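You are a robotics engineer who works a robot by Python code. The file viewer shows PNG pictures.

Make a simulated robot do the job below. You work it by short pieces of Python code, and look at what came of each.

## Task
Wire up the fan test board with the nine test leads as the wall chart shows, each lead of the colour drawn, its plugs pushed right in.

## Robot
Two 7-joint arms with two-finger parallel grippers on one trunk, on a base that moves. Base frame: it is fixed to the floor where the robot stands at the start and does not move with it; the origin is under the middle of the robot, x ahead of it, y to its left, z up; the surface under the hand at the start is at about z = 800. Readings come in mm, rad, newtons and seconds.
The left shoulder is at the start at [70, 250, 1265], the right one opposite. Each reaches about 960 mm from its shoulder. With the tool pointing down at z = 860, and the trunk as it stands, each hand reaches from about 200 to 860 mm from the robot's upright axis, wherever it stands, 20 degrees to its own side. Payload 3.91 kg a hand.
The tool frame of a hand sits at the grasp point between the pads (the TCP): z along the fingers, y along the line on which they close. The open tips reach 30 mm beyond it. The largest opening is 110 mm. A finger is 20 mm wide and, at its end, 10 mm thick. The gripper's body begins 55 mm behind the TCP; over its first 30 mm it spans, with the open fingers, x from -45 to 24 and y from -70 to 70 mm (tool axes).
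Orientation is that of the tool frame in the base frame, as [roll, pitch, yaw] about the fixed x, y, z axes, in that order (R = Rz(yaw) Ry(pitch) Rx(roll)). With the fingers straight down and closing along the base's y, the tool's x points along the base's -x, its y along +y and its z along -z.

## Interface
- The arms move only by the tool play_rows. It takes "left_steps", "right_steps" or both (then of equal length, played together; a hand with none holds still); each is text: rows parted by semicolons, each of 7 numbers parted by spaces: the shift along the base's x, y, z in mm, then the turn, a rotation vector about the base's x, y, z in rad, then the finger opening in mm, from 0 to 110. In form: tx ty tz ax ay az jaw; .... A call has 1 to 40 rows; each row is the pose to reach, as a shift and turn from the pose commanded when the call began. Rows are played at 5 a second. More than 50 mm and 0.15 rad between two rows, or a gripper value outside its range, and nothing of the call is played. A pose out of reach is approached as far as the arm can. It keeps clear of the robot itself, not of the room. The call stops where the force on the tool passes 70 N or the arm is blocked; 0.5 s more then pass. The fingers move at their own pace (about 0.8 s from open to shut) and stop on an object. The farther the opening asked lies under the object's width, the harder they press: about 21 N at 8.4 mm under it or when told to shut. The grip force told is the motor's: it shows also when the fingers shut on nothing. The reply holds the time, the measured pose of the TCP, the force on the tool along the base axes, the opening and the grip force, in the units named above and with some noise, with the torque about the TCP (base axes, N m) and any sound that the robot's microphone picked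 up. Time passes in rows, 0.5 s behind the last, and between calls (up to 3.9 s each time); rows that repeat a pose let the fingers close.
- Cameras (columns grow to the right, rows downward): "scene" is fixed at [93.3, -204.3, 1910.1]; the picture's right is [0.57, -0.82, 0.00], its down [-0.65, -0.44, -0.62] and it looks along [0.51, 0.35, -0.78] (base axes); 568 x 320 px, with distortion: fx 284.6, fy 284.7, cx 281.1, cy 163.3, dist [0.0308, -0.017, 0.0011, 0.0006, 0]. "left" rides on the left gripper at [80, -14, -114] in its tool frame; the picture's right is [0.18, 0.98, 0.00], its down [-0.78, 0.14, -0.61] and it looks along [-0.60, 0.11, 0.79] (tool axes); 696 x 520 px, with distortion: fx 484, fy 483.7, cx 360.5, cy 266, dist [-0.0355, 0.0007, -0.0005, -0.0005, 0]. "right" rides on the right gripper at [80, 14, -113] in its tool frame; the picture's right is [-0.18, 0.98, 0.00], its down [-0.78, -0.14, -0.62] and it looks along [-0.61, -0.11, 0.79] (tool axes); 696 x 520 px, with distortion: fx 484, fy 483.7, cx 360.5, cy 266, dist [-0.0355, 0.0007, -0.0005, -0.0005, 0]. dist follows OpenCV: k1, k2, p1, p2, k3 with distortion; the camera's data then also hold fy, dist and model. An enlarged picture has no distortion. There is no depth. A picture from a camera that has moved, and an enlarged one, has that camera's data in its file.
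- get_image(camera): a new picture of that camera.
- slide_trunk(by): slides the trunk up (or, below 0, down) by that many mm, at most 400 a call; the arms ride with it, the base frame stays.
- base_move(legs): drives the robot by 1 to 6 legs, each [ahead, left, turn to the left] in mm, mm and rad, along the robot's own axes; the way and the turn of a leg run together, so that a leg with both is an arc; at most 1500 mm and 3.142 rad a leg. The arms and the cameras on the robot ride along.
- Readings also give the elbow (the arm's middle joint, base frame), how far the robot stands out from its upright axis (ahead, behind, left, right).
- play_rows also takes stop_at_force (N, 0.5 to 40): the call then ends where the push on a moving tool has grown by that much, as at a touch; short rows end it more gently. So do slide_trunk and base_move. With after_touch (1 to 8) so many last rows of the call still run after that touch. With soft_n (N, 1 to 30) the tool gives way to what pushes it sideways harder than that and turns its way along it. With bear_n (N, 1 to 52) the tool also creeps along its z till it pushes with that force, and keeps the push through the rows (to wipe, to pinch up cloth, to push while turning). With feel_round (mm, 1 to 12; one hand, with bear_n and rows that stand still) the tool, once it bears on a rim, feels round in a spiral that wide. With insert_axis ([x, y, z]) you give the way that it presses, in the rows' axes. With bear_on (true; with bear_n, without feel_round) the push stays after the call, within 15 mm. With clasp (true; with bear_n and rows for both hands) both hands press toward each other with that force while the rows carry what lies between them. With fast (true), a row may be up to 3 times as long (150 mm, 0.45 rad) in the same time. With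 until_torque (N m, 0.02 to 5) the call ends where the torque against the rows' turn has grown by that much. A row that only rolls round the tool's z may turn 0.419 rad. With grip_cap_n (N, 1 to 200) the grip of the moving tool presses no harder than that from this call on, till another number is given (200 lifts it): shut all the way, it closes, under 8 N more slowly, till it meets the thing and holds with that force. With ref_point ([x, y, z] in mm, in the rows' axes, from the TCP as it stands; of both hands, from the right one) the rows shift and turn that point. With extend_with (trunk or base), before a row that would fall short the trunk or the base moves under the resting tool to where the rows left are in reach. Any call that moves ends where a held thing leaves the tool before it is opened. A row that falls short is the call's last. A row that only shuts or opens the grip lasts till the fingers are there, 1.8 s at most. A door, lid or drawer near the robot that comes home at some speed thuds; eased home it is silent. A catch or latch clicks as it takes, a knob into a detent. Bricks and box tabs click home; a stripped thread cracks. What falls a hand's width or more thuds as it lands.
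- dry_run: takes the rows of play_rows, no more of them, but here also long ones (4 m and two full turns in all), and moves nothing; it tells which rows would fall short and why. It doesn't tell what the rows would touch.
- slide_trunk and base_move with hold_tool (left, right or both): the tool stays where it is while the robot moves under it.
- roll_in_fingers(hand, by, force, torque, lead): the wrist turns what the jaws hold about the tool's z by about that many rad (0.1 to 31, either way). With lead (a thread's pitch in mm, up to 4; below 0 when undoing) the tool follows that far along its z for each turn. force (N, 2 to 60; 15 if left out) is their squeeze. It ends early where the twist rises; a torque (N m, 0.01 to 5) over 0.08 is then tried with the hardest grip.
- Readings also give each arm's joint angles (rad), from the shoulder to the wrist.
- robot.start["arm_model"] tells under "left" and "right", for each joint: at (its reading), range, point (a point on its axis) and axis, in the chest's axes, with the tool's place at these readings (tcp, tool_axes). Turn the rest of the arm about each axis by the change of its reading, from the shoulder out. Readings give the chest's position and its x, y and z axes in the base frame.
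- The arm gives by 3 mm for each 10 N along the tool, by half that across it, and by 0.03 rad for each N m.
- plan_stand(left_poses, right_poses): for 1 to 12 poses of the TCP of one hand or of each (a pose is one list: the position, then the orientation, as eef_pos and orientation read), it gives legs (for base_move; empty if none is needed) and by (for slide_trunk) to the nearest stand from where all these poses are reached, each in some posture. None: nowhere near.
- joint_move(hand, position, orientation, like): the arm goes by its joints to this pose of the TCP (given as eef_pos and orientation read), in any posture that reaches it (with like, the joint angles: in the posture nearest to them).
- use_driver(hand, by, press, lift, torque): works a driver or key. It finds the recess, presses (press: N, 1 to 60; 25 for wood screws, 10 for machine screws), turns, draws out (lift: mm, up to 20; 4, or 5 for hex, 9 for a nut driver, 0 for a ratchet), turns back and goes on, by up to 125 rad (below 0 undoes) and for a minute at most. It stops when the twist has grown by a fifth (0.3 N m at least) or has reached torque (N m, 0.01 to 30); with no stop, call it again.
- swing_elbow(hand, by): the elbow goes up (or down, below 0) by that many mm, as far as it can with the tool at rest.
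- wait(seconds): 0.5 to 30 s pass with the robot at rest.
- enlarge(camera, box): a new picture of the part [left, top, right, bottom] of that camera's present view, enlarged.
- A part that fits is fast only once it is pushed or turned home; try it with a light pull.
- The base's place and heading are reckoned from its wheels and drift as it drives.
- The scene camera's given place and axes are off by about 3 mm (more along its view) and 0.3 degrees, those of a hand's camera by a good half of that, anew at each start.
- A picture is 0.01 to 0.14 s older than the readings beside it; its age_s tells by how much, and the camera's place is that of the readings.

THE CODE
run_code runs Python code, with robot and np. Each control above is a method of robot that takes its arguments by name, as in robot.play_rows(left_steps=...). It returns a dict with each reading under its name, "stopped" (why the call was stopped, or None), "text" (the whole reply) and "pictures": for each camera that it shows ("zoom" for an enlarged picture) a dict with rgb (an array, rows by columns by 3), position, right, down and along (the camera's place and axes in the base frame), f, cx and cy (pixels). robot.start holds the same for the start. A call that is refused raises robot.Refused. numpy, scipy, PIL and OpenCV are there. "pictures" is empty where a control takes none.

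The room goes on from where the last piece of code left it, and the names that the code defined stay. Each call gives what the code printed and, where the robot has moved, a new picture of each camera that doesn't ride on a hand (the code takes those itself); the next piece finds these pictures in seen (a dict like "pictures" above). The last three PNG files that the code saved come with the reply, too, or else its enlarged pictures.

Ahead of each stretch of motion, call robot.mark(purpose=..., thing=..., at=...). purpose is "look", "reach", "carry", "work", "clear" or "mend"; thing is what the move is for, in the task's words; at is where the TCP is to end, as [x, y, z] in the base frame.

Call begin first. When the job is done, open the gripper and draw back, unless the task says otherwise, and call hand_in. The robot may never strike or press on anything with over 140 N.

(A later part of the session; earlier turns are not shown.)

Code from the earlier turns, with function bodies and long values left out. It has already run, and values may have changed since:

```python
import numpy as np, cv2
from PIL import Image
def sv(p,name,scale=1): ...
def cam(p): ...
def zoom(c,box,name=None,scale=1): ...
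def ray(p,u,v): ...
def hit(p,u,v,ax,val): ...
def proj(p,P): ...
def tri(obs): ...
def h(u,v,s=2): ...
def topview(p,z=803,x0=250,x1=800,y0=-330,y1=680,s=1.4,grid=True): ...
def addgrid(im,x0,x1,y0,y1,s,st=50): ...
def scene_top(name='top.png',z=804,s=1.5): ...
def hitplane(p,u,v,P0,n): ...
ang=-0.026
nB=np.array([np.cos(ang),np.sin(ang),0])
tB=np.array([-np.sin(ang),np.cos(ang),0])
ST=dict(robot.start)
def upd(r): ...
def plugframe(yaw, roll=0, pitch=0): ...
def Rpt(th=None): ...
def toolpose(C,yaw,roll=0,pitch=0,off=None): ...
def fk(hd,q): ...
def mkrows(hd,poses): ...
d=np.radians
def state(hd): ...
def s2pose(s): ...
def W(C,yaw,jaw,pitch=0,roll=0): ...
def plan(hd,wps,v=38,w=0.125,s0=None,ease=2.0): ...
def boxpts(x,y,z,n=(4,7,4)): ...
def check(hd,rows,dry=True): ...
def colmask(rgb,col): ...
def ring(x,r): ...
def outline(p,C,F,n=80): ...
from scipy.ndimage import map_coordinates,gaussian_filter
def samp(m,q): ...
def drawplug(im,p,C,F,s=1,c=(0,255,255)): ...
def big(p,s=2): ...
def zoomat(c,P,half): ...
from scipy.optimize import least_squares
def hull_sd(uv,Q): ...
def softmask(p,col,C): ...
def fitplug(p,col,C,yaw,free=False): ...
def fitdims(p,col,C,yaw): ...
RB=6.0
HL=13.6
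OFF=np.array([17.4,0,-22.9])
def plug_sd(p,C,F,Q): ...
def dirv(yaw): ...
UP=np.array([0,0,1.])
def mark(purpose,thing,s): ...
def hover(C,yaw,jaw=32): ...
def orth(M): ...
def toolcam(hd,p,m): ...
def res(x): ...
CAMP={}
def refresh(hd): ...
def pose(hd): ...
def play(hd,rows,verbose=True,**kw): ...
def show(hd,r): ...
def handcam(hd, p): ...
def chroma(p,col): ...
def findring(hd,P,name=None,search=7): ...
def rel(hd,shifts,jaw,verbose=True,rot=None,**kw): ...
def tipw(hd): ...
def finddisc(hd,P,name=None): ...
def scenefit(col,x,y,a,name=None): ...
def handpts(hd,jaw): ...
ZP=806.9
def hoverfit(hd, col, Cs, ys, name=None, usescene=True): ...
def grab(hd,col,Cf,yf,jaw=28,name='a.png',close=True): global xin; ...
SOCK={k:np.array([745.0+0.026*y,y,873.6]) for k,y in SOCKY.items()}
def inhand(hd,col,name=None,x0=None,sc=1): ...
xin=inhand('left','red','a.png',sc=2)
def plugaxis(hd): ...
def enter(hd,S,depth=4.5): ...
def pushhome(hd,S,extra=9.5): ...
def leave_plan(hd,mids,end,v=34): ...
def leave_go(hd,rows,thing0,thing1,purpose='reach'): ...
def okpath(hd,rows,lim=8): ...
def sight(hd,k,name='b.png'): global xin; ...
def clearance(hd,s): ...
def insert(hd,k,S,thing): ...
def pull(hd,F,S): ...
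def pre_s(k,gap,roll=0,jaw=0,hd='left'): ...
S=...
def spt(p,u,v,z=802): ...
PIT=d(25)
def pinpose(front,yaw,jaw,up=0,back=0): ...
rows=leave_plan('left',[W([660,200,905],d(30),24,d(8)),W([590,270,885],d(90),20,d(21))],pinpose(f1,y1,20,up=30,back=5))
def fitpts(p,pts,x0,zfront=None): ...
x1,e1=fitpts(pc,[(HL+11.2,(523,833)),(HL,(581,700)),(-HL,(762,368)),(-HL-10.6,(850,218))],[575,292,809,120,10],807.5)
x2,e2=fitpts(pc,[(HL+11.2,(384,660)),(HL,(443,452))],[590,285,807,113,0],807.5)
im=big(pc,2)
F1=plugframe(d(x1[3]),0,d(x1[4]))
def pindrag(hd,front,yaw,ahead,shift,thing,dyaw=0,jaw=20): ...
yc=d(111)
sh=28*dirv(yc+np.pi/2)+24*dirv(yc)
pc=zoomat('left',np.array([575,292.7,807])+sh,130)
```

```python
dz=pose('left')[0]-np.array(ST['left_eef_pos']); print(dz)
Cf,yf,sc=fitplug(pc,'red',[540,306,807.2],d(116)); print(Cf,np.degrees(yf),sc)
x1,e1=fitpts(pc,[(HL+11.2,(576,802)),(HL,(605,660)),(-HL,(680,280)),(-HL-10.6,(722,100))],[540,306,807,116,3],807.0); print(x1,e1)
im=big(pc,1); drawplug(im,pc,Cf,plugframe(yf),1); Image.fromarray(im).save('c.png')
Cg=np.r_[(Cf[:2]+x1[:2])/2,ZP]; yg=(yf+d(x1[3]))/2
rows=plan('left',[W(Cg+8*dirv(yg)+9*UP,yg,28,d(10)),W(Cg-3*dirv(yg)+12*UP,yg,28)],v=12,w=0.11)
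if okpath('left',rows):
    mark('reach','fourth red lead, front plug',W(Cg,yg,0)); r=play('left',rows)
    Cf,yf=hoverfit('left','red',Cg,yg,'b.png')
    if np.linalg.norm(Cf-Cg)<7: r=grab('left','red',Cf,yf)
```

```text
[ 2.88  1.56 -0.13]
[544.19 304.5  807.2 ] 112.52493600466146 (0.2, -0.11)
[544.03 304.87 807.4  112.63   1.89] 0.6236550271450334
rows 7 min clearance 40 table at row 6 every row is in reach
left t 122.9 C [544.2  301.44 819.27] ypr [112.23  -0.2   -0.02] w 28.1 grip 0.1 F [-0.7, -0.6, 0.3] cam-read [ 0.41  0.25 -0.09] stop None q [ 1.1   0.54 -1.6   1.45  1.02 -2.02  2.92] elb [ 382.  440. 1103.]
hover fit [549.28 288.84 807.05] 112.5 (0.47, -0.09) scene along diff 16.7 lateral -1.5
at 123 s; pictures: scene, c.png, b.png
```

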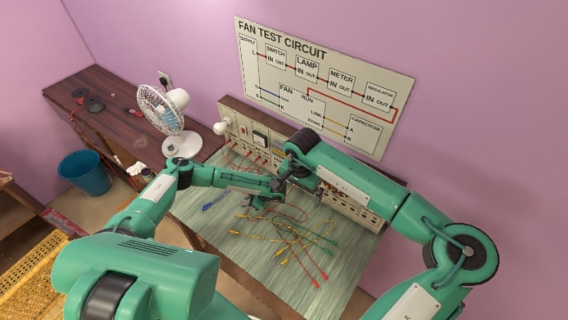

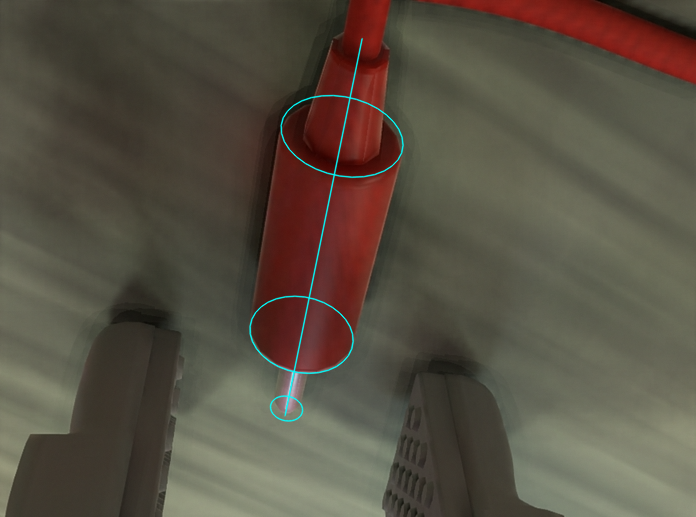

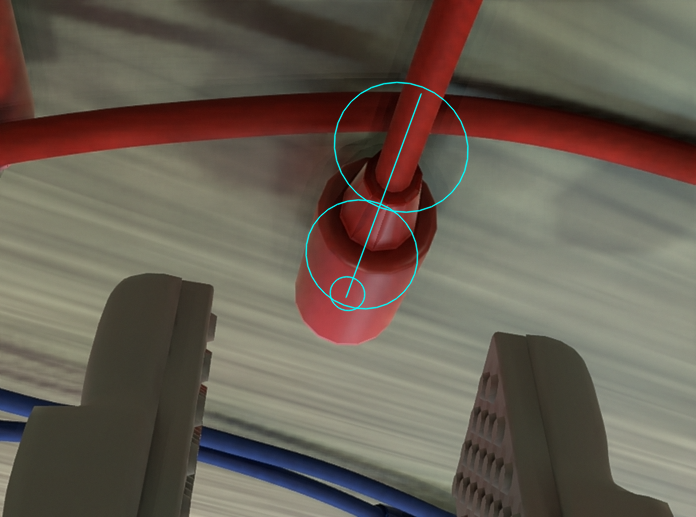

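```python
def fitplug(p,col,C,yaw,sgs=(2.5,1.0,0.4)):
    C=np.array(C,float); m=softmask(p,col,C); z=C[2]; pxmm=p['f']/((C-p['position'])@p['along'])
    x=np.array([C[0],C[1],np.degrees(yaw)/3,0.0]); H,Wd=m.shape; stp=max(1,int(pxmm/3))
    for sg in sgs:
        sgp=max(0.8,sg*pxmm); mm=gaussian_filter(m,sgp)
        c=proj(p,np.array([x[0],x[1],z]))[0]; Rr=int(34*pxmm)
        Q=np.array(np.meshgrid(np.arange(max(0,int(c[0])-Rr),min(Wd,int(c[0])+Rr),stp),np.arange(max(0,int(c[1])-Rr),min(H,int(c[1])+Rr),stp))).reshape(2,-1).T
        sd=plug_sd(p,np.array([x[0],x[1],z]),plugframe(d(x[2]*3)),Q.astype(float)); Q=Q[np.abs(sd)<2.5*sgp+pxmm]; val=mm[Q[:,1],Q[:,0]]; Qf=Q.astype(float)
        def res(x): 
            sd=plug_sd(p,np.array([x[0],x[1],z]),plugframe(d(x[2]*3)),Qf)-x[3]*pxmm
            return np.r_[1/(1+np.exp(np.clip(1.7*sd/sgp,-30,30)))-val,x[3]*4.0]
        r=least_squares(res,x,loss='soft_l1',f_scale=0.15,max_nfev=25); x=r.x
    return np.array([x[0],x[1],z]),d(x[2]*3),(round(float(np.sqrt(np.mean(r.fun**2))),2),round(float(x[3]),2))
p=zoomat('left',Cg,110); Cf,yf,sc=fitplug(p,'red',Cg+[-1,0,0.5],yg,(0.8,0.4)); print(Cf,np.degrees(yf),sc)
im=big(p,1); drawplug(im,p,Cf,plugframe(yf),1); Image.fromarray(im).save('b.png')
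Cf=Cf+0.6*((Cg+[-1,-0.5,0]-Cf)@dirv(yf))*dirv(yf); Cf[2]=ZP; print(Cf)
if np.linalg.norm(Cf-Cg)<4: r=grab('left','red',Cf,state('left')[3])
```

```text
[544.24 301.16 807.4 ] 112.16770456817278 (0.26, -0.39)
[543.51 302.96 806.9 ]
touch: C [543.54 300.96 804.99] read z 805.6 F [-0.4, 0.4, 0.6] stopped in row 14 (l
grip 10.8 20.9 [0.3, -0.6, 1.0]
in hand: centre [ 3.14 -0.08  1.06] yaw,pitch [-0.39  1.07] tip [29.74 -0.26  0.56] score -59.3
at 127 s; pictures: scene, b.png, a.png
```

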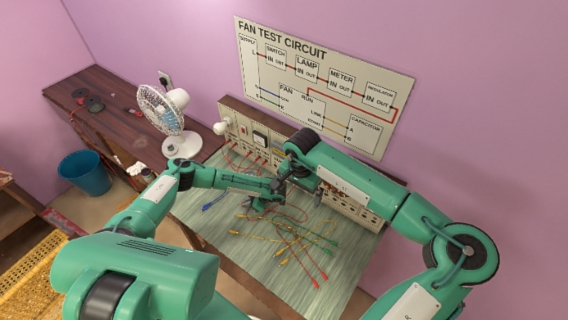

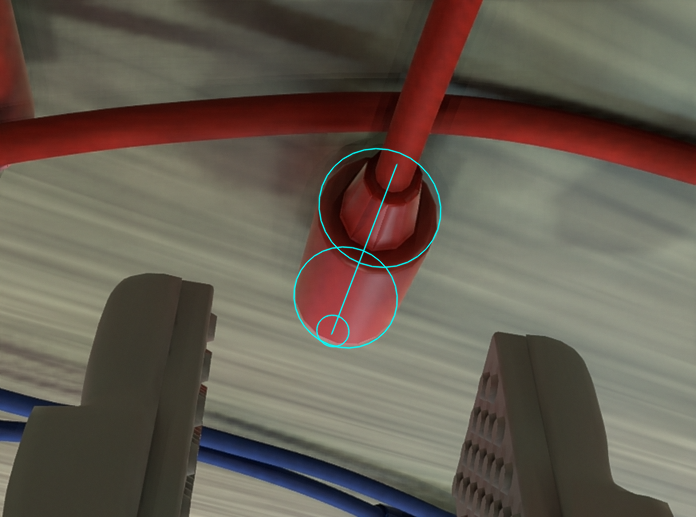

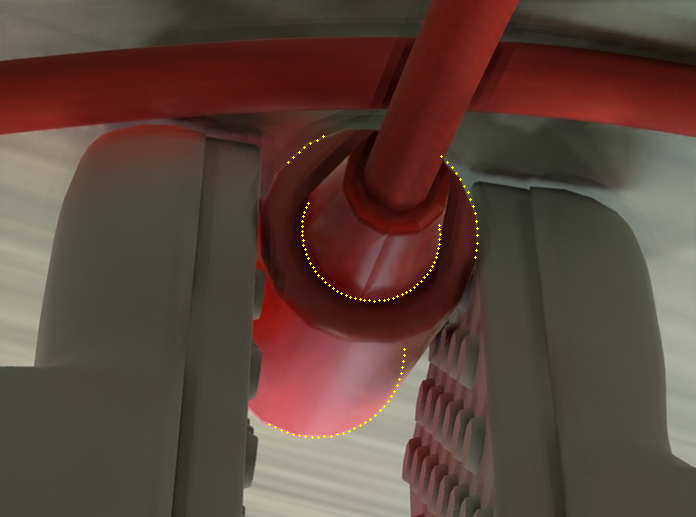

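```python
def pre_s(k,gap,roll=0,jaw=0): return W(SOCK[k]-(HL+13+gap+xin[0])*nB-1.6*UP,ang,jaw,0,d(roll))
def findring(hd,P,name=None,search=7):
    p=zoomat(hd,P,60); g=gaussian_filter(np.asarray(p['rgb']).astype(float)[...,:2].mean(2),1.0)
    a=np.linspace(0,2*np.pi,64,endpoint=False); E=np.outer(np.cos(a),tB)+np.outer(np.sin(a),UP)
    J=np.array([proj(p,P+tB)[0]-proj(p,P)[0],proj(p,P+UP)[0]-proj(p,P)[0]]); c0=proj(p,P)[0]; e=np.c_[np.cos(a),np.sin(a)]@J
    q=handcam(hd,p); w=ST[hd+'_width']/2; Fi=plugframe(d(xin[3]),0,d(xin[4]))
    vis=np.ones(g.shape,'uint8')
    for hu in [proj(q,Rpt().apply(boxpts((-10.3,10.3),(sy*(w-0.3),sy*(w+10)),(-30,30.3),(2,2,2)))-OFF) for sy in(-1,1)]+[proj(q,Fi.apply(np.r_[ring(-HL,RB+.2),ring(HL,RB+.2)])+xin[:3])]:
        cv2.fillConvexPoly(vis,cv2.convexHull(np.round(hu).astype('int32')),0)
    vis=vis.astype(float)
    def score(X):
        c=(c0+np.atleast_2d(X)@J)[:,None,:]; f=lambda im,r:samp(im,(c+r*e).reshape(-1,2)).reshape(len(c),-1)
        a=((f(g,2.6)-np.maximum(f(g,1.85),f(g,3.4))).clip(-5,50)*f(vis,2.6)).mean(1)
        b=((f(g,10.3)-f(g,9.5)).clip(-5,90)*f(vis,10.3)*f(vis,9.5)).mean(1)
        return a,b
    X=np.array([(u,v) for u in np.arange(-search,search,0.2) for v in np.arange(-search,search,0.2)]); x=X[np.sum(score(X),0).argmax()]
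    X=x+np.array([(u,v) for u in np.arange(-.3,.3,0.04) for v in np.arange(-.3,.3,0.04)]); sc=np.array(score(X)); i=sc.sum(0).argmax(); x=X[i]
    S=P+x[0]*tB+x[1]*UP; im=big(p,1)
    for rr in(2.6,9.9): cv2.polylines(im,[np.round(proj(p,S+rr*E)*16).astype('int32')],True,(0,255,0),1,cv2.LINE_AA,4)
    drawplug(im,q,xin[:3],Fi,1)
    if name: Image.fromarray(im).save(name)
    return S,sc[:,i].round(1)
def carry_insert(hd,k,mids,thing,roll=0,v=32,auto=True):
    global S
    rows=plan(hd,mids+[pre_s(k,19,roll)],v=v)
    if not okpath(hd,rows): return False
    mark('carry',thing,rows[-1]); r=play(hd,rows)
    if r['stopped']: return False
    S,sc=sight(hd,k); e=S-tipw(hd)
    im=np.hstack([np.array(Image.open('a.png'))[:515],np.array(Image.open('b.png'))[:515]]); Image.fromarray(im).save('ab.png'); sv(CAMP[hd][2],'c.png',1)
    if auto and sc[0]>5 and sc[1]>7 and np.linalg.norm(e-(e@nB)*nB)<5.5 and np.abs(xin[3:]).max()<4.5: return insert(hd,k,S,thing)
    print('NOT INSERTED'); return False
s=state('left')
ok=carry_insert('left','L',[W(s[:3]+[1,1,30],d(107),0),W([600,298,880],d(50),0),W([675,283,874],d(5),0)],'fourth red lead plug into SUPPLY L')
scene_top()
```

```text
rows 19 min clearance 34 table at row 0 every row is in reach
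left t 131.1 C [702.43 280.04 872.05] ypr [-1.56 -0.   -0.37] w 10.7 grip 21.0 F [-0.2, -0.8, -0.6] cam-read [-0.96 -1.14 -0.35] stop None q [ 1.49  0.83 -2.08  1.73  0.42 -0.75  1.59] elb [ 353.  531. 1227.]
in hand: centre [3.58 0.03 0.89] yaw,pitch [0.05 0.83] tip [30.17  0.05  0.51] score -67.1
L [752.3  280.82 874.1 ] score [34.7 15.2] gap 19.7 lat [0.05 2.06 1.53]
gap 19.7 lat [0.05 2.06 1.53] turn [-0. -0.  0.]
entered: F [-1.8 -0.1  1.4] tip depth 1.7 None []
pushed: F [-18.8   1.6   3.7] tip depth 14.5 None ['heard: snap']
pull: F [2.5, 0.3, 0.2] tip depth 14.3 []
at 136 s; pictures: scene, ab.png, c.png, top.png
```

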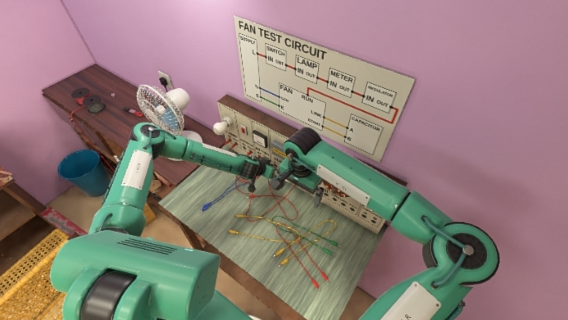

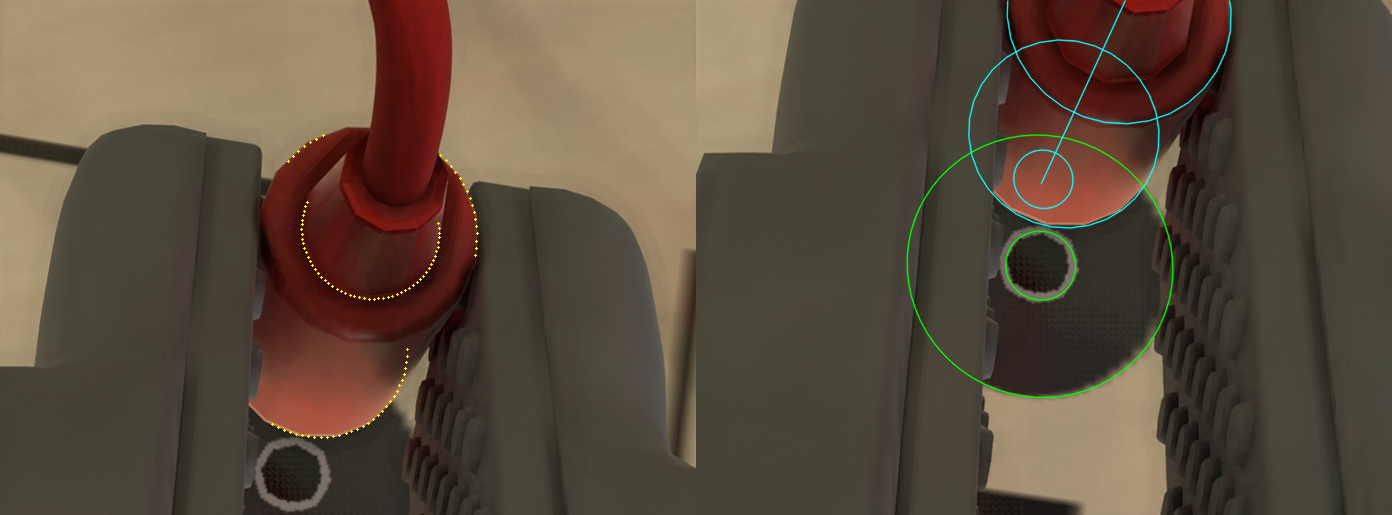

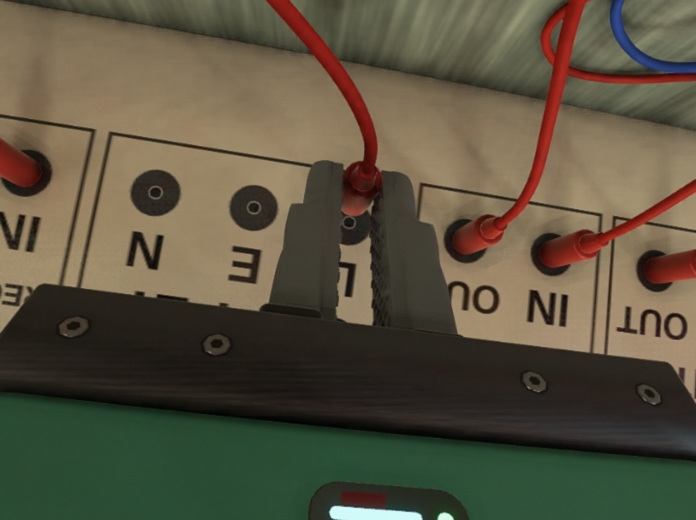

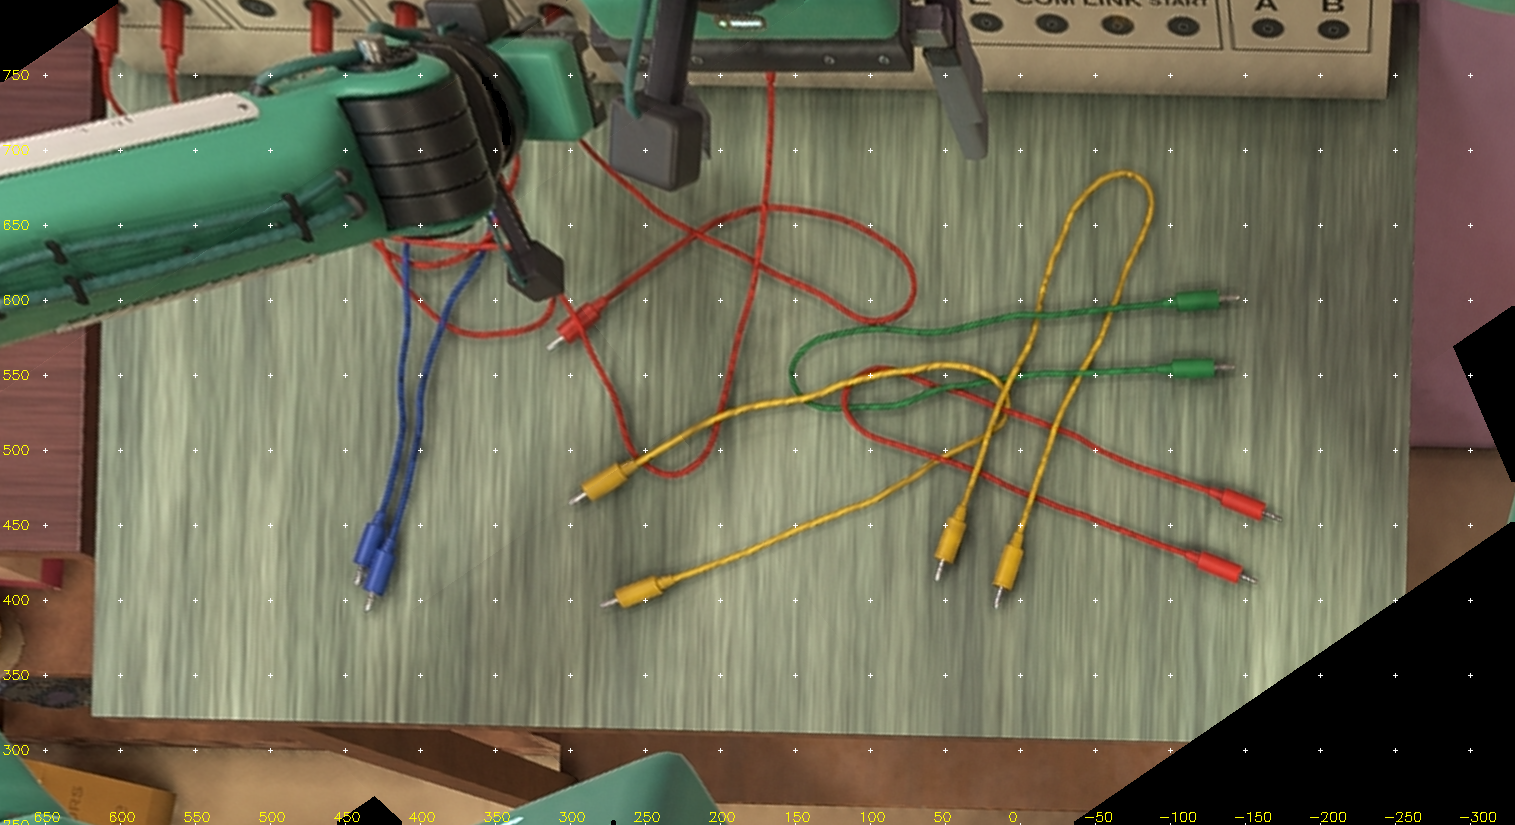

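```python
pz=zoomat('scene',[580,300,802],30); sv(pz,'a.png',2)
```

```text
at 136 s; pictures: a.png
```

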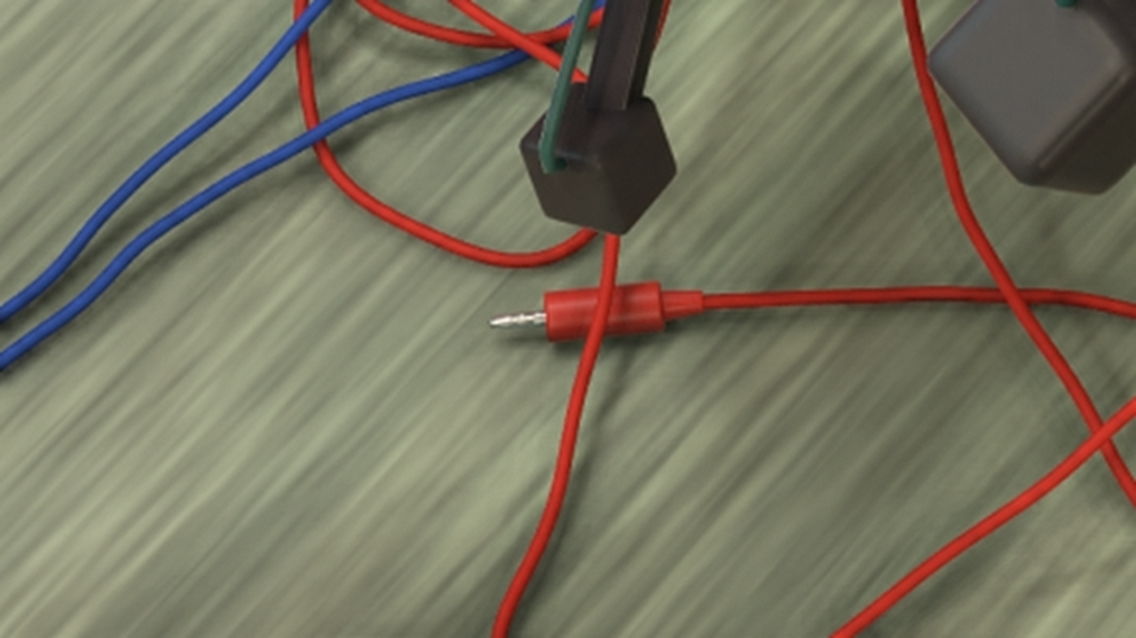

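```python
f1=spt(pz,547,317); y1=np.arctan2(*(spt(pz,490,323)-spt(pz,702,302))[[1,0]]); print(f1,np.degrees(y1))
for yy in (125,120,115,110):
    rows=leave_plan('left',[W([665,290,903],d(25),22,d(7)),W([600,305,880],d(88),16,d(21))],W(np.r_[(f1+7*dirv(y1))[:2],833],d(yy),14,PIT))
    c,t=check('left',np.array(list(rows)+[W(np.r_[(f1+11*dirv(y1))[:2],803],d(yy),14,PIT),W([535,335,805],d(112),14,PIT),W([545,312,806],d(112),28)]))
    if 'every row' in t and c>8: break
else: raise SystemExit
print(yy)
leave_go('left',rows,'fourth red lead plug in SUPPLY L','fourth red lead, pin of the free plug')
pc=zoomat('left',f1,110); sv(pc,'a.png',2); sv(CAMP['left'][2],'b.png',1)
```

```text
[581.93 306.92 806.9 ] 131.1111641120369
rows 24 min clearance 26 row at row 0 every row is in reach
125
left t 141.7 C [581.93 314.39 833.14] ypr [125.32  25.07   0.36] w 14.2 grip 0.1 F [-0.6, 0.3, -0.3] cam-read [ 2.25  0.73 -0.64] stop None q [ 1.24  0.73 -1.65  1.5   1.29 -1.6   3.02] elb [ 367.  499. 1161.]
at 142 s; pictures: scene, a.png, b.png
```

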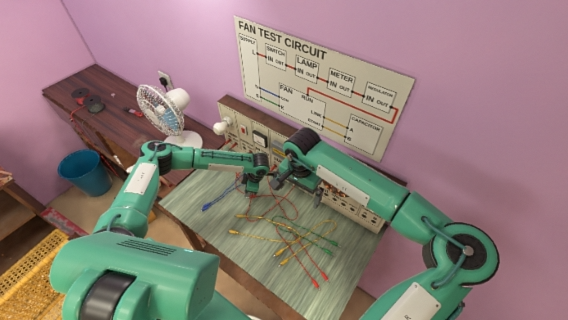

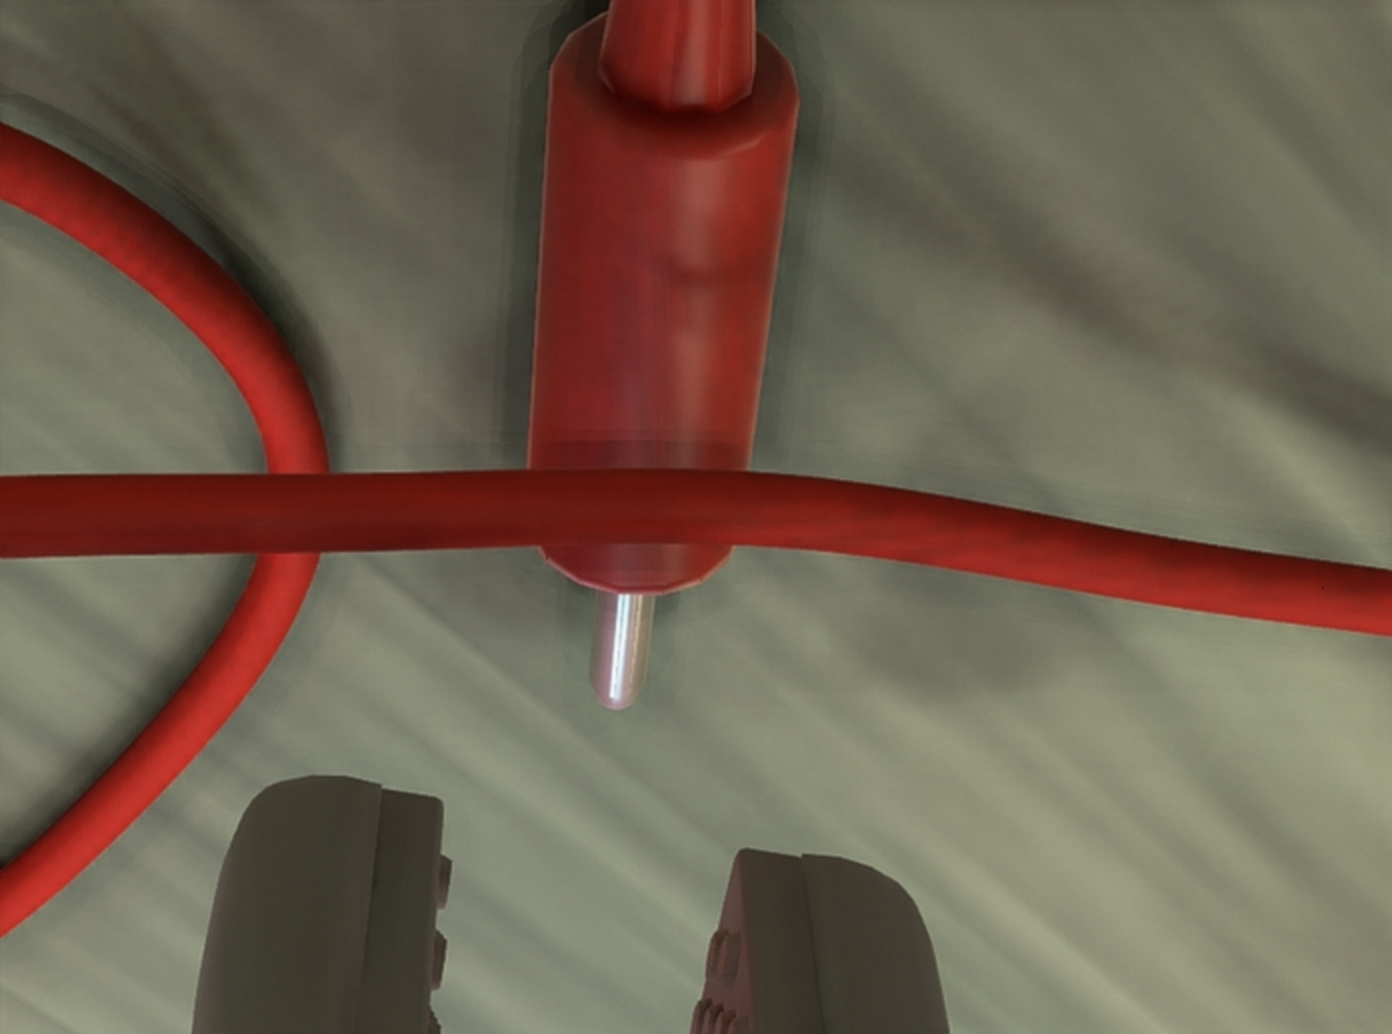

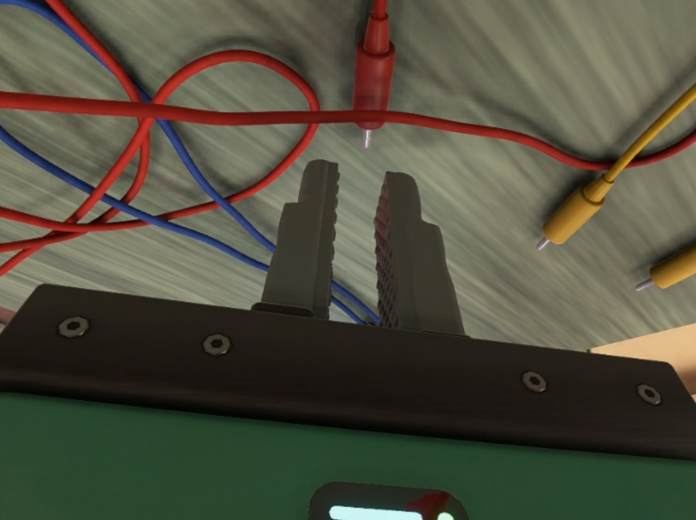

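```python
x1,e1=fitpts(pc,[(HL+11.2,(617,682)),(HL,(636,510)),(-HL,(673,85))],[591,297,807,130,0],806.8); print(x1,e1)
front=x1[:3]+HL*dirv(d(x1[3])); yc=d(123); front=front+6*dirv(d(x1[3]))-6*dirv(yc)
sh=46*dirv(yc)+17*dirv(yc+np.pi/2)
ok=pindrag('left',front,yc,5.5,sh,'fourth red lead, free plug',dyaw=d(-11),jaw=14)
s=state('left'); Cg=np.r_[(s[:3]-24.4*dirv(s[3]))[:2],807]
pc=zoomat('left',Cg,130); sv(CAMP['left'][2],'c.png',1)
Cf,yf,sc=fitplug(pc,'red',Cg,s[3],(1.5,0.8,0.4)); print(Cg,Cf,np.degrees(yf),sc,pose('left')[0]-np.array(ST['left_eef_pos']))
im=big(pc,1); drawplug(im,pc,Cf,plugframe(yf),1); Image.fromarray(im).save('b.png')
```

```text
[593.07 299.37 806.75 131.46  -0.15] 0.7698991397569379
touch [577.4  318.1  803.97] [-0.3, -0.7, 0.5] stopped in row 12 (l
grip 2.3 20.6 [0.7, 0.7, 0.6]
dragged [537.67 346.22 804.72] 2.3 [-0.2, 0.1, -0.9] None
[546.41 324.68 807.  ] [547.27 326.83 807.  ] 121.29015714021818 (0.18, -0.08) [ 1.56  0.53 -0.12]
at 148 s; pictures: scene, a.png, c.png, b.png
```

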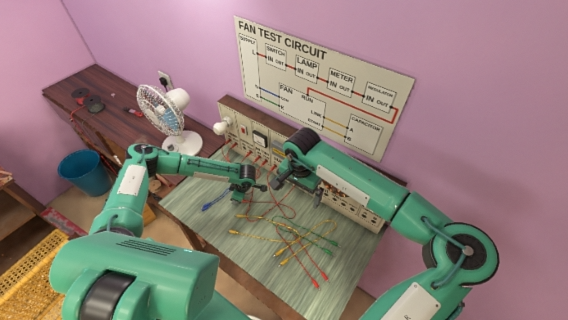

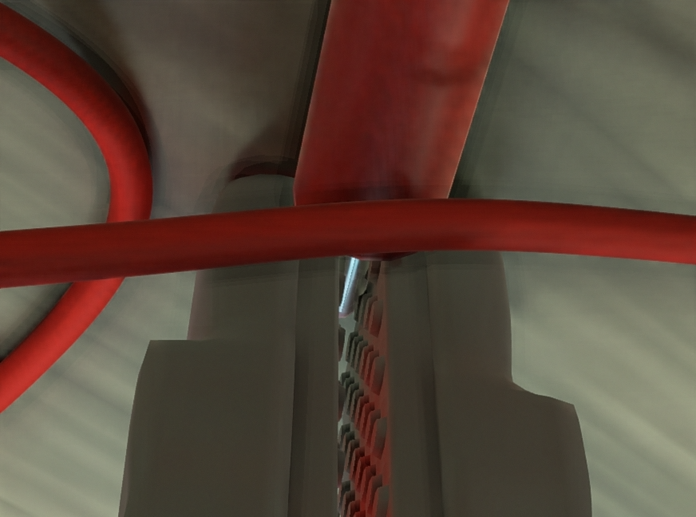

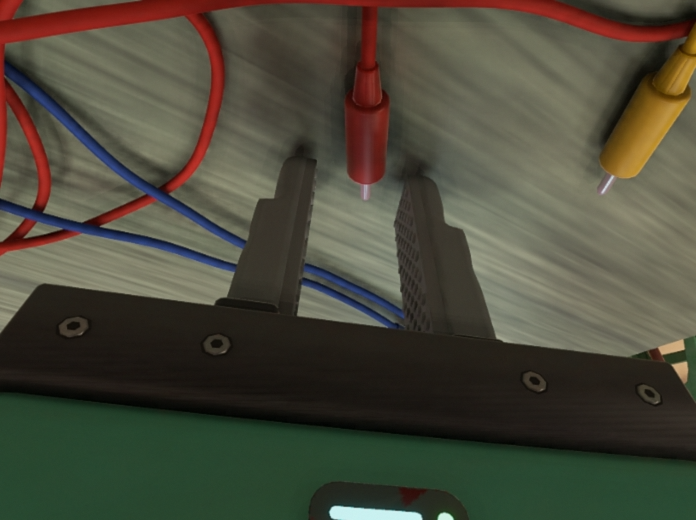

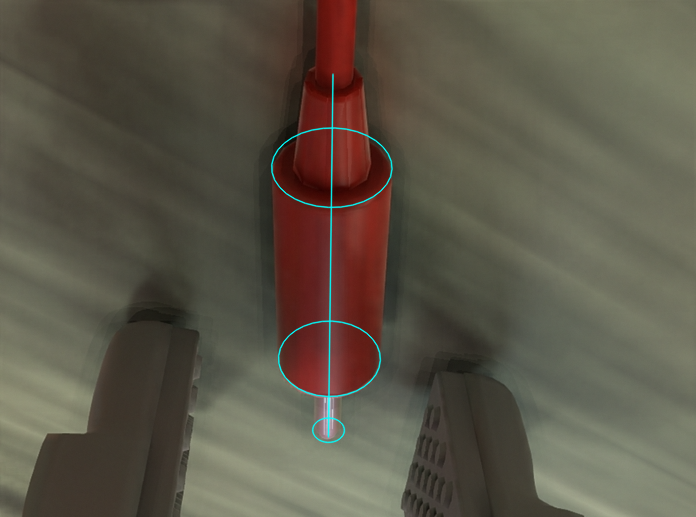

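```python
Cg=Cf-[0.7,0.3,0.1]; yg=yf
for yy in(118,115,112):
    yh=d(yy); rows=plan('left',[W(Cg+8*dirv(yh)+9*UP,yh,28,d(10)),W(Cg-3*dirv(yh)+12*UP,yh,28)],v=12,w=0.11)
    if okpath('left',np.array(list(rows)+[W(Cg-3*UP,yh,28)])): break
mark('reach','fourth red lead, free plug',W(Cg,yh,0)); r=play('left',rows)
dz=pose('left')[0]-np.array(ST['left_eef_pos'])
p=zoomat('left',Cg,110); Cf,yf,sc=fitplug(p,'red',Cg+0.5*dz,yg,(1.2,0.8,0.4)); print(Cg,Cf,np.degrees(yf),sc)
im=big(p,1); drawplug(im,p,Cf,plugframe(yf),1); Image.fromarray(im).save('b.png')
Cf=Cf+0.6*((Cg+0.5*dz-Cf)@dirv(yf))*dirv(yf); print(Cf)
if np.linalg.norm(Cf-Cg)<5: r=grab('left','red',Cf,state('left')[3])
```

```text
rows 8 min clearance 25 table at row 7 every row is in reach
left t 149.8 C [548.14 322.2  819.11] ypr [118.25  -0.05  -0.25] w 28.2 grip 0.1 F [-1.0, -0.2, -0.5] cam-read [ 1.7  -0.39  0.5 ] stop None q [ 1.22  0.55 -1.79  1.39  1.21 -1.9   3.  ] elb [ 400.  441. 1142.]
[546.57 326.53 806.9 ] [552.37 318.61 807.15] 120.85837142930866 (0.42, 0.04)
[549.55 323.33 807.15]
touch: C [551.18 321.83 805.34] read z 805.9 F [-1.2, 0.3, 1.2] stopped in row 13 (l
grip 11.4 21.4 [-0.8, 0.1, -0.5]
in hand: centre [ 4.48 -0.2   1.37] yaw,pitch [-1.04 -0.75] tip [31.08 -0.68  1.72] score -45.1
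at 153 s; pictures: scene, b.png, a.png
```

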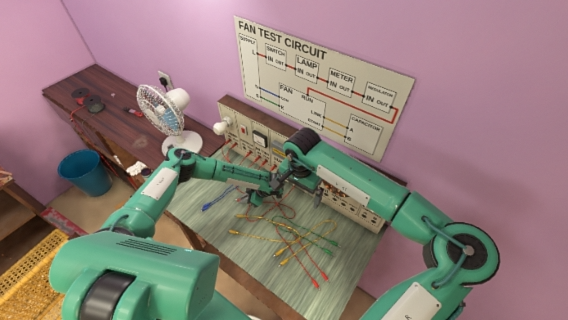

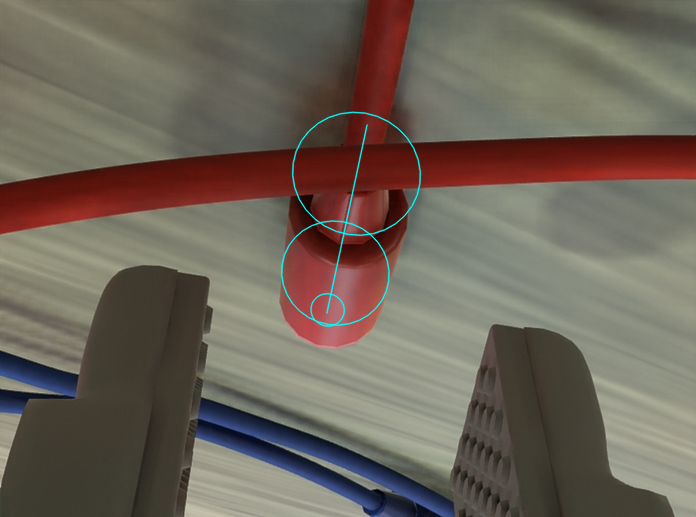

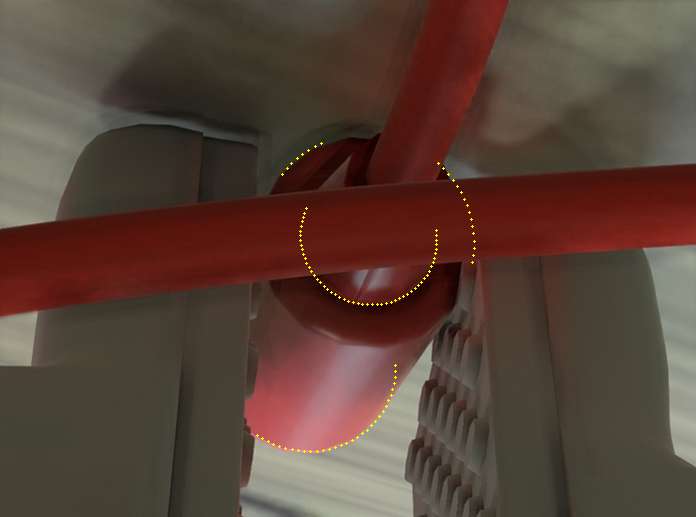

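```python
for rl in(0,10,15,20,25,30): print(rl,clearance('left',W(SOCK['SI']-(HL+4.5)*nB,ang,14,0,d(rl))))
pf=zoom('scene',[115,70,215,165]); sv(pf,'a.png',2)
```

```text
0 (np.float64(0.0), 'bulb')
10 (np.float64(1.6103375180028472), 'bulb')
15 (np.float64(8.907925989556773), 'bulb')
20 (np.float64(18.184421994882648), 'bulb')
25 (np.float64(22.591014682714075), 'row')
30 (np.float64(22.693824042381717), 'row')
at 153 s; pictures: a.png
```

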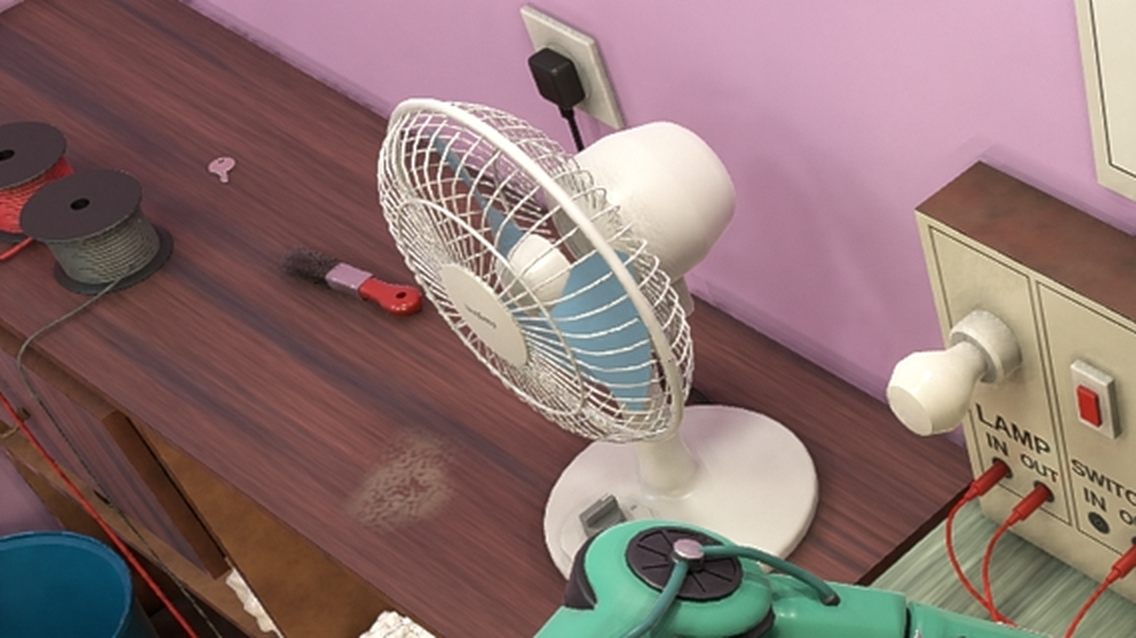

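```python
print(hit(pf,*h(483,315),1,775))
s=state('left')
ok=carry_insert('left','SI',[W(s[:3]+[-6,14,24],d(114),0),W([570,410,878],d(62),0,0,d(6)),W([665,465,876],d(8),0,0,d(17))],'fourth red lead plug into SWITCH IN',roll=18)
scene_top()
```

```text
[ 541.25  775.   1071.1 ]
rows 20 min clearance 23 bulb at row 19 every row is in reach
left t 157.9 C [704.11 471.17 871.25] ypr [-1.52 -0.17 17.86] w 11.4 grip 21.4 F [-0.8, -0.9, 0.3] cam-read [ 1.57 -0.59 -0.  ] stop None q [ 1.5   1.03 -2.13  1.61  0.37 -0.69  1.28] elb [ 291.  584. 1240.]
in hand: centre [ 5.06 -0.17  1.2 ] yaw,pitch [-0.64 -1.08] tip [31.66 -0.47  1.71] score -62.2
SI [757.17 468.02 874.54] score [21.8 26.8] gap 21.5 lat [-0.02 -0.78  1.71]
gap 21.5 lat [-0.02 -0.78  1.71] turn [0.03 1.   0.98]
entered: F [-3.4  1.3 -0.3] tip depth 1.8 None []
pushed: F [-21.2   1.7   1.2] tip depth 12.9 None ['heard: snap']
pull: F [0.9, 2.4, 0.4] tip depth 12.5 []
at 164 s; pictures: scene, ab.png, c.png, top.png
```

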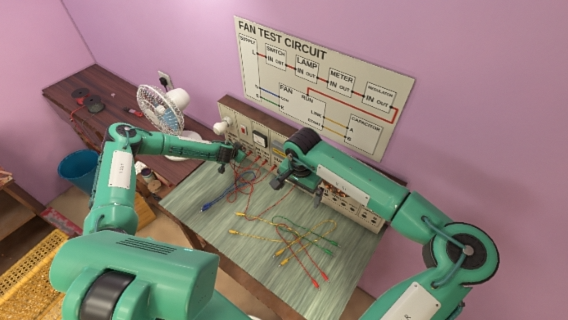

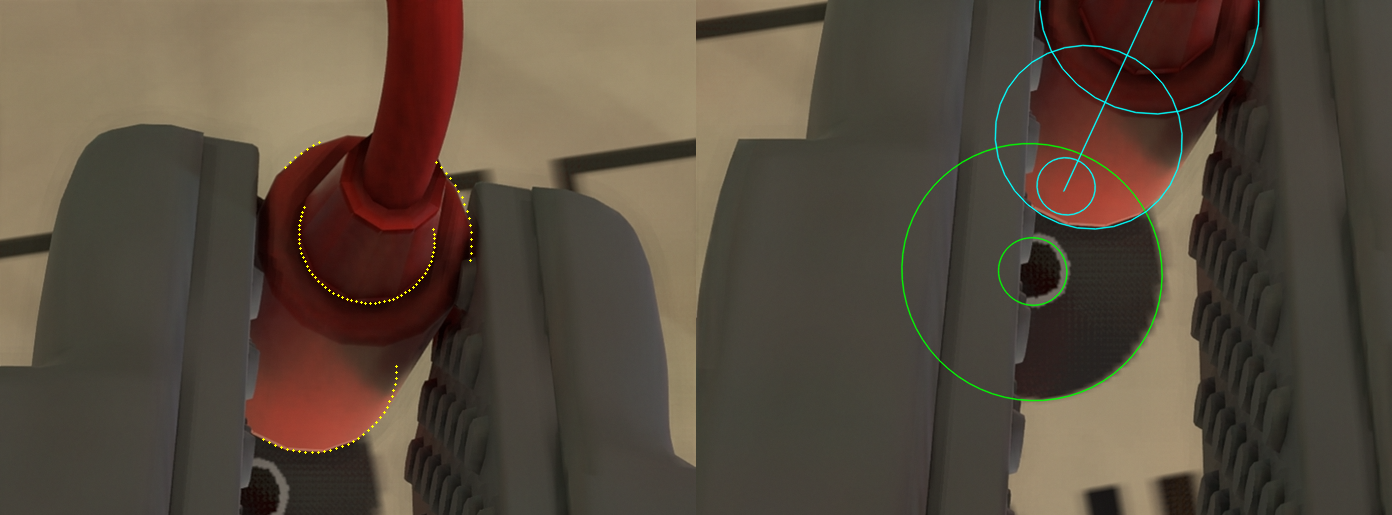

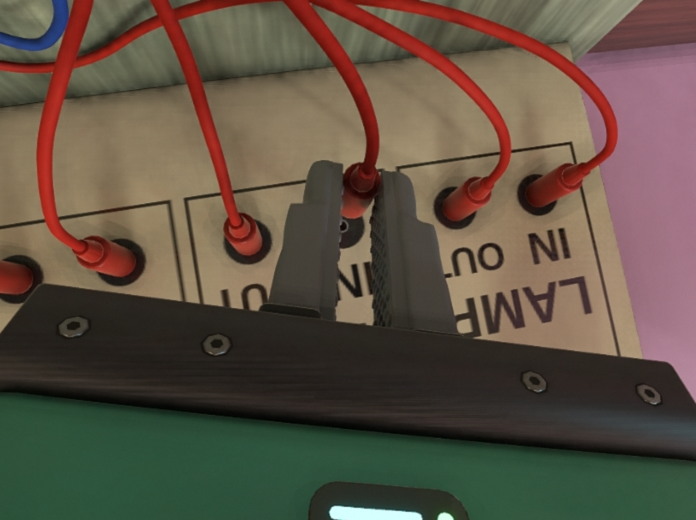

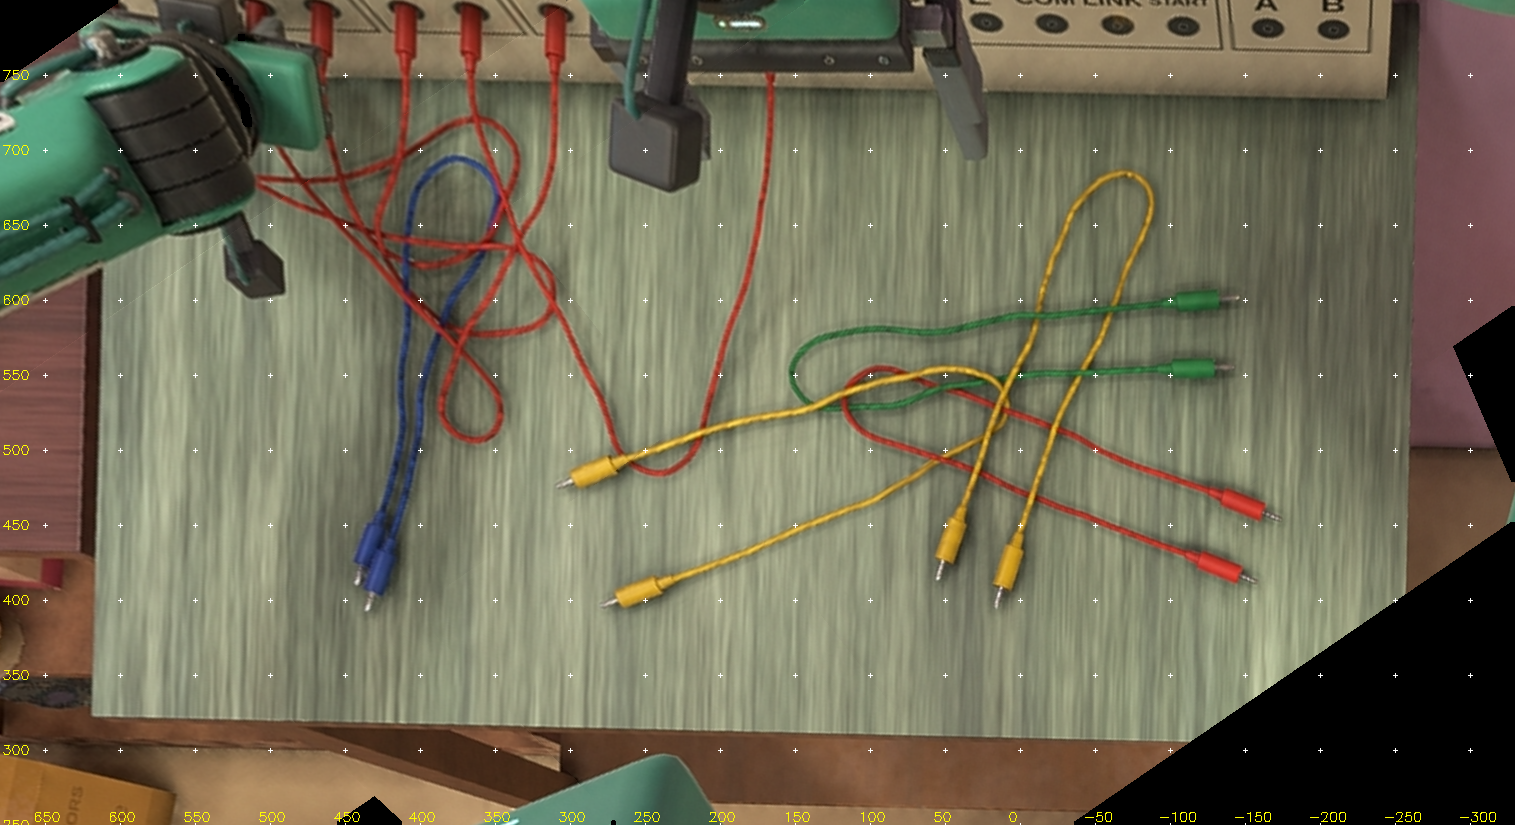

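```python
pz=zoomat('scene',[630,385,802],24); sv(pz,'a.png',2)
sv(zoom('left',[0,0,300,225]),'b.png',2)
```

```text
at 164 s; pictures: a.png, b.png
```

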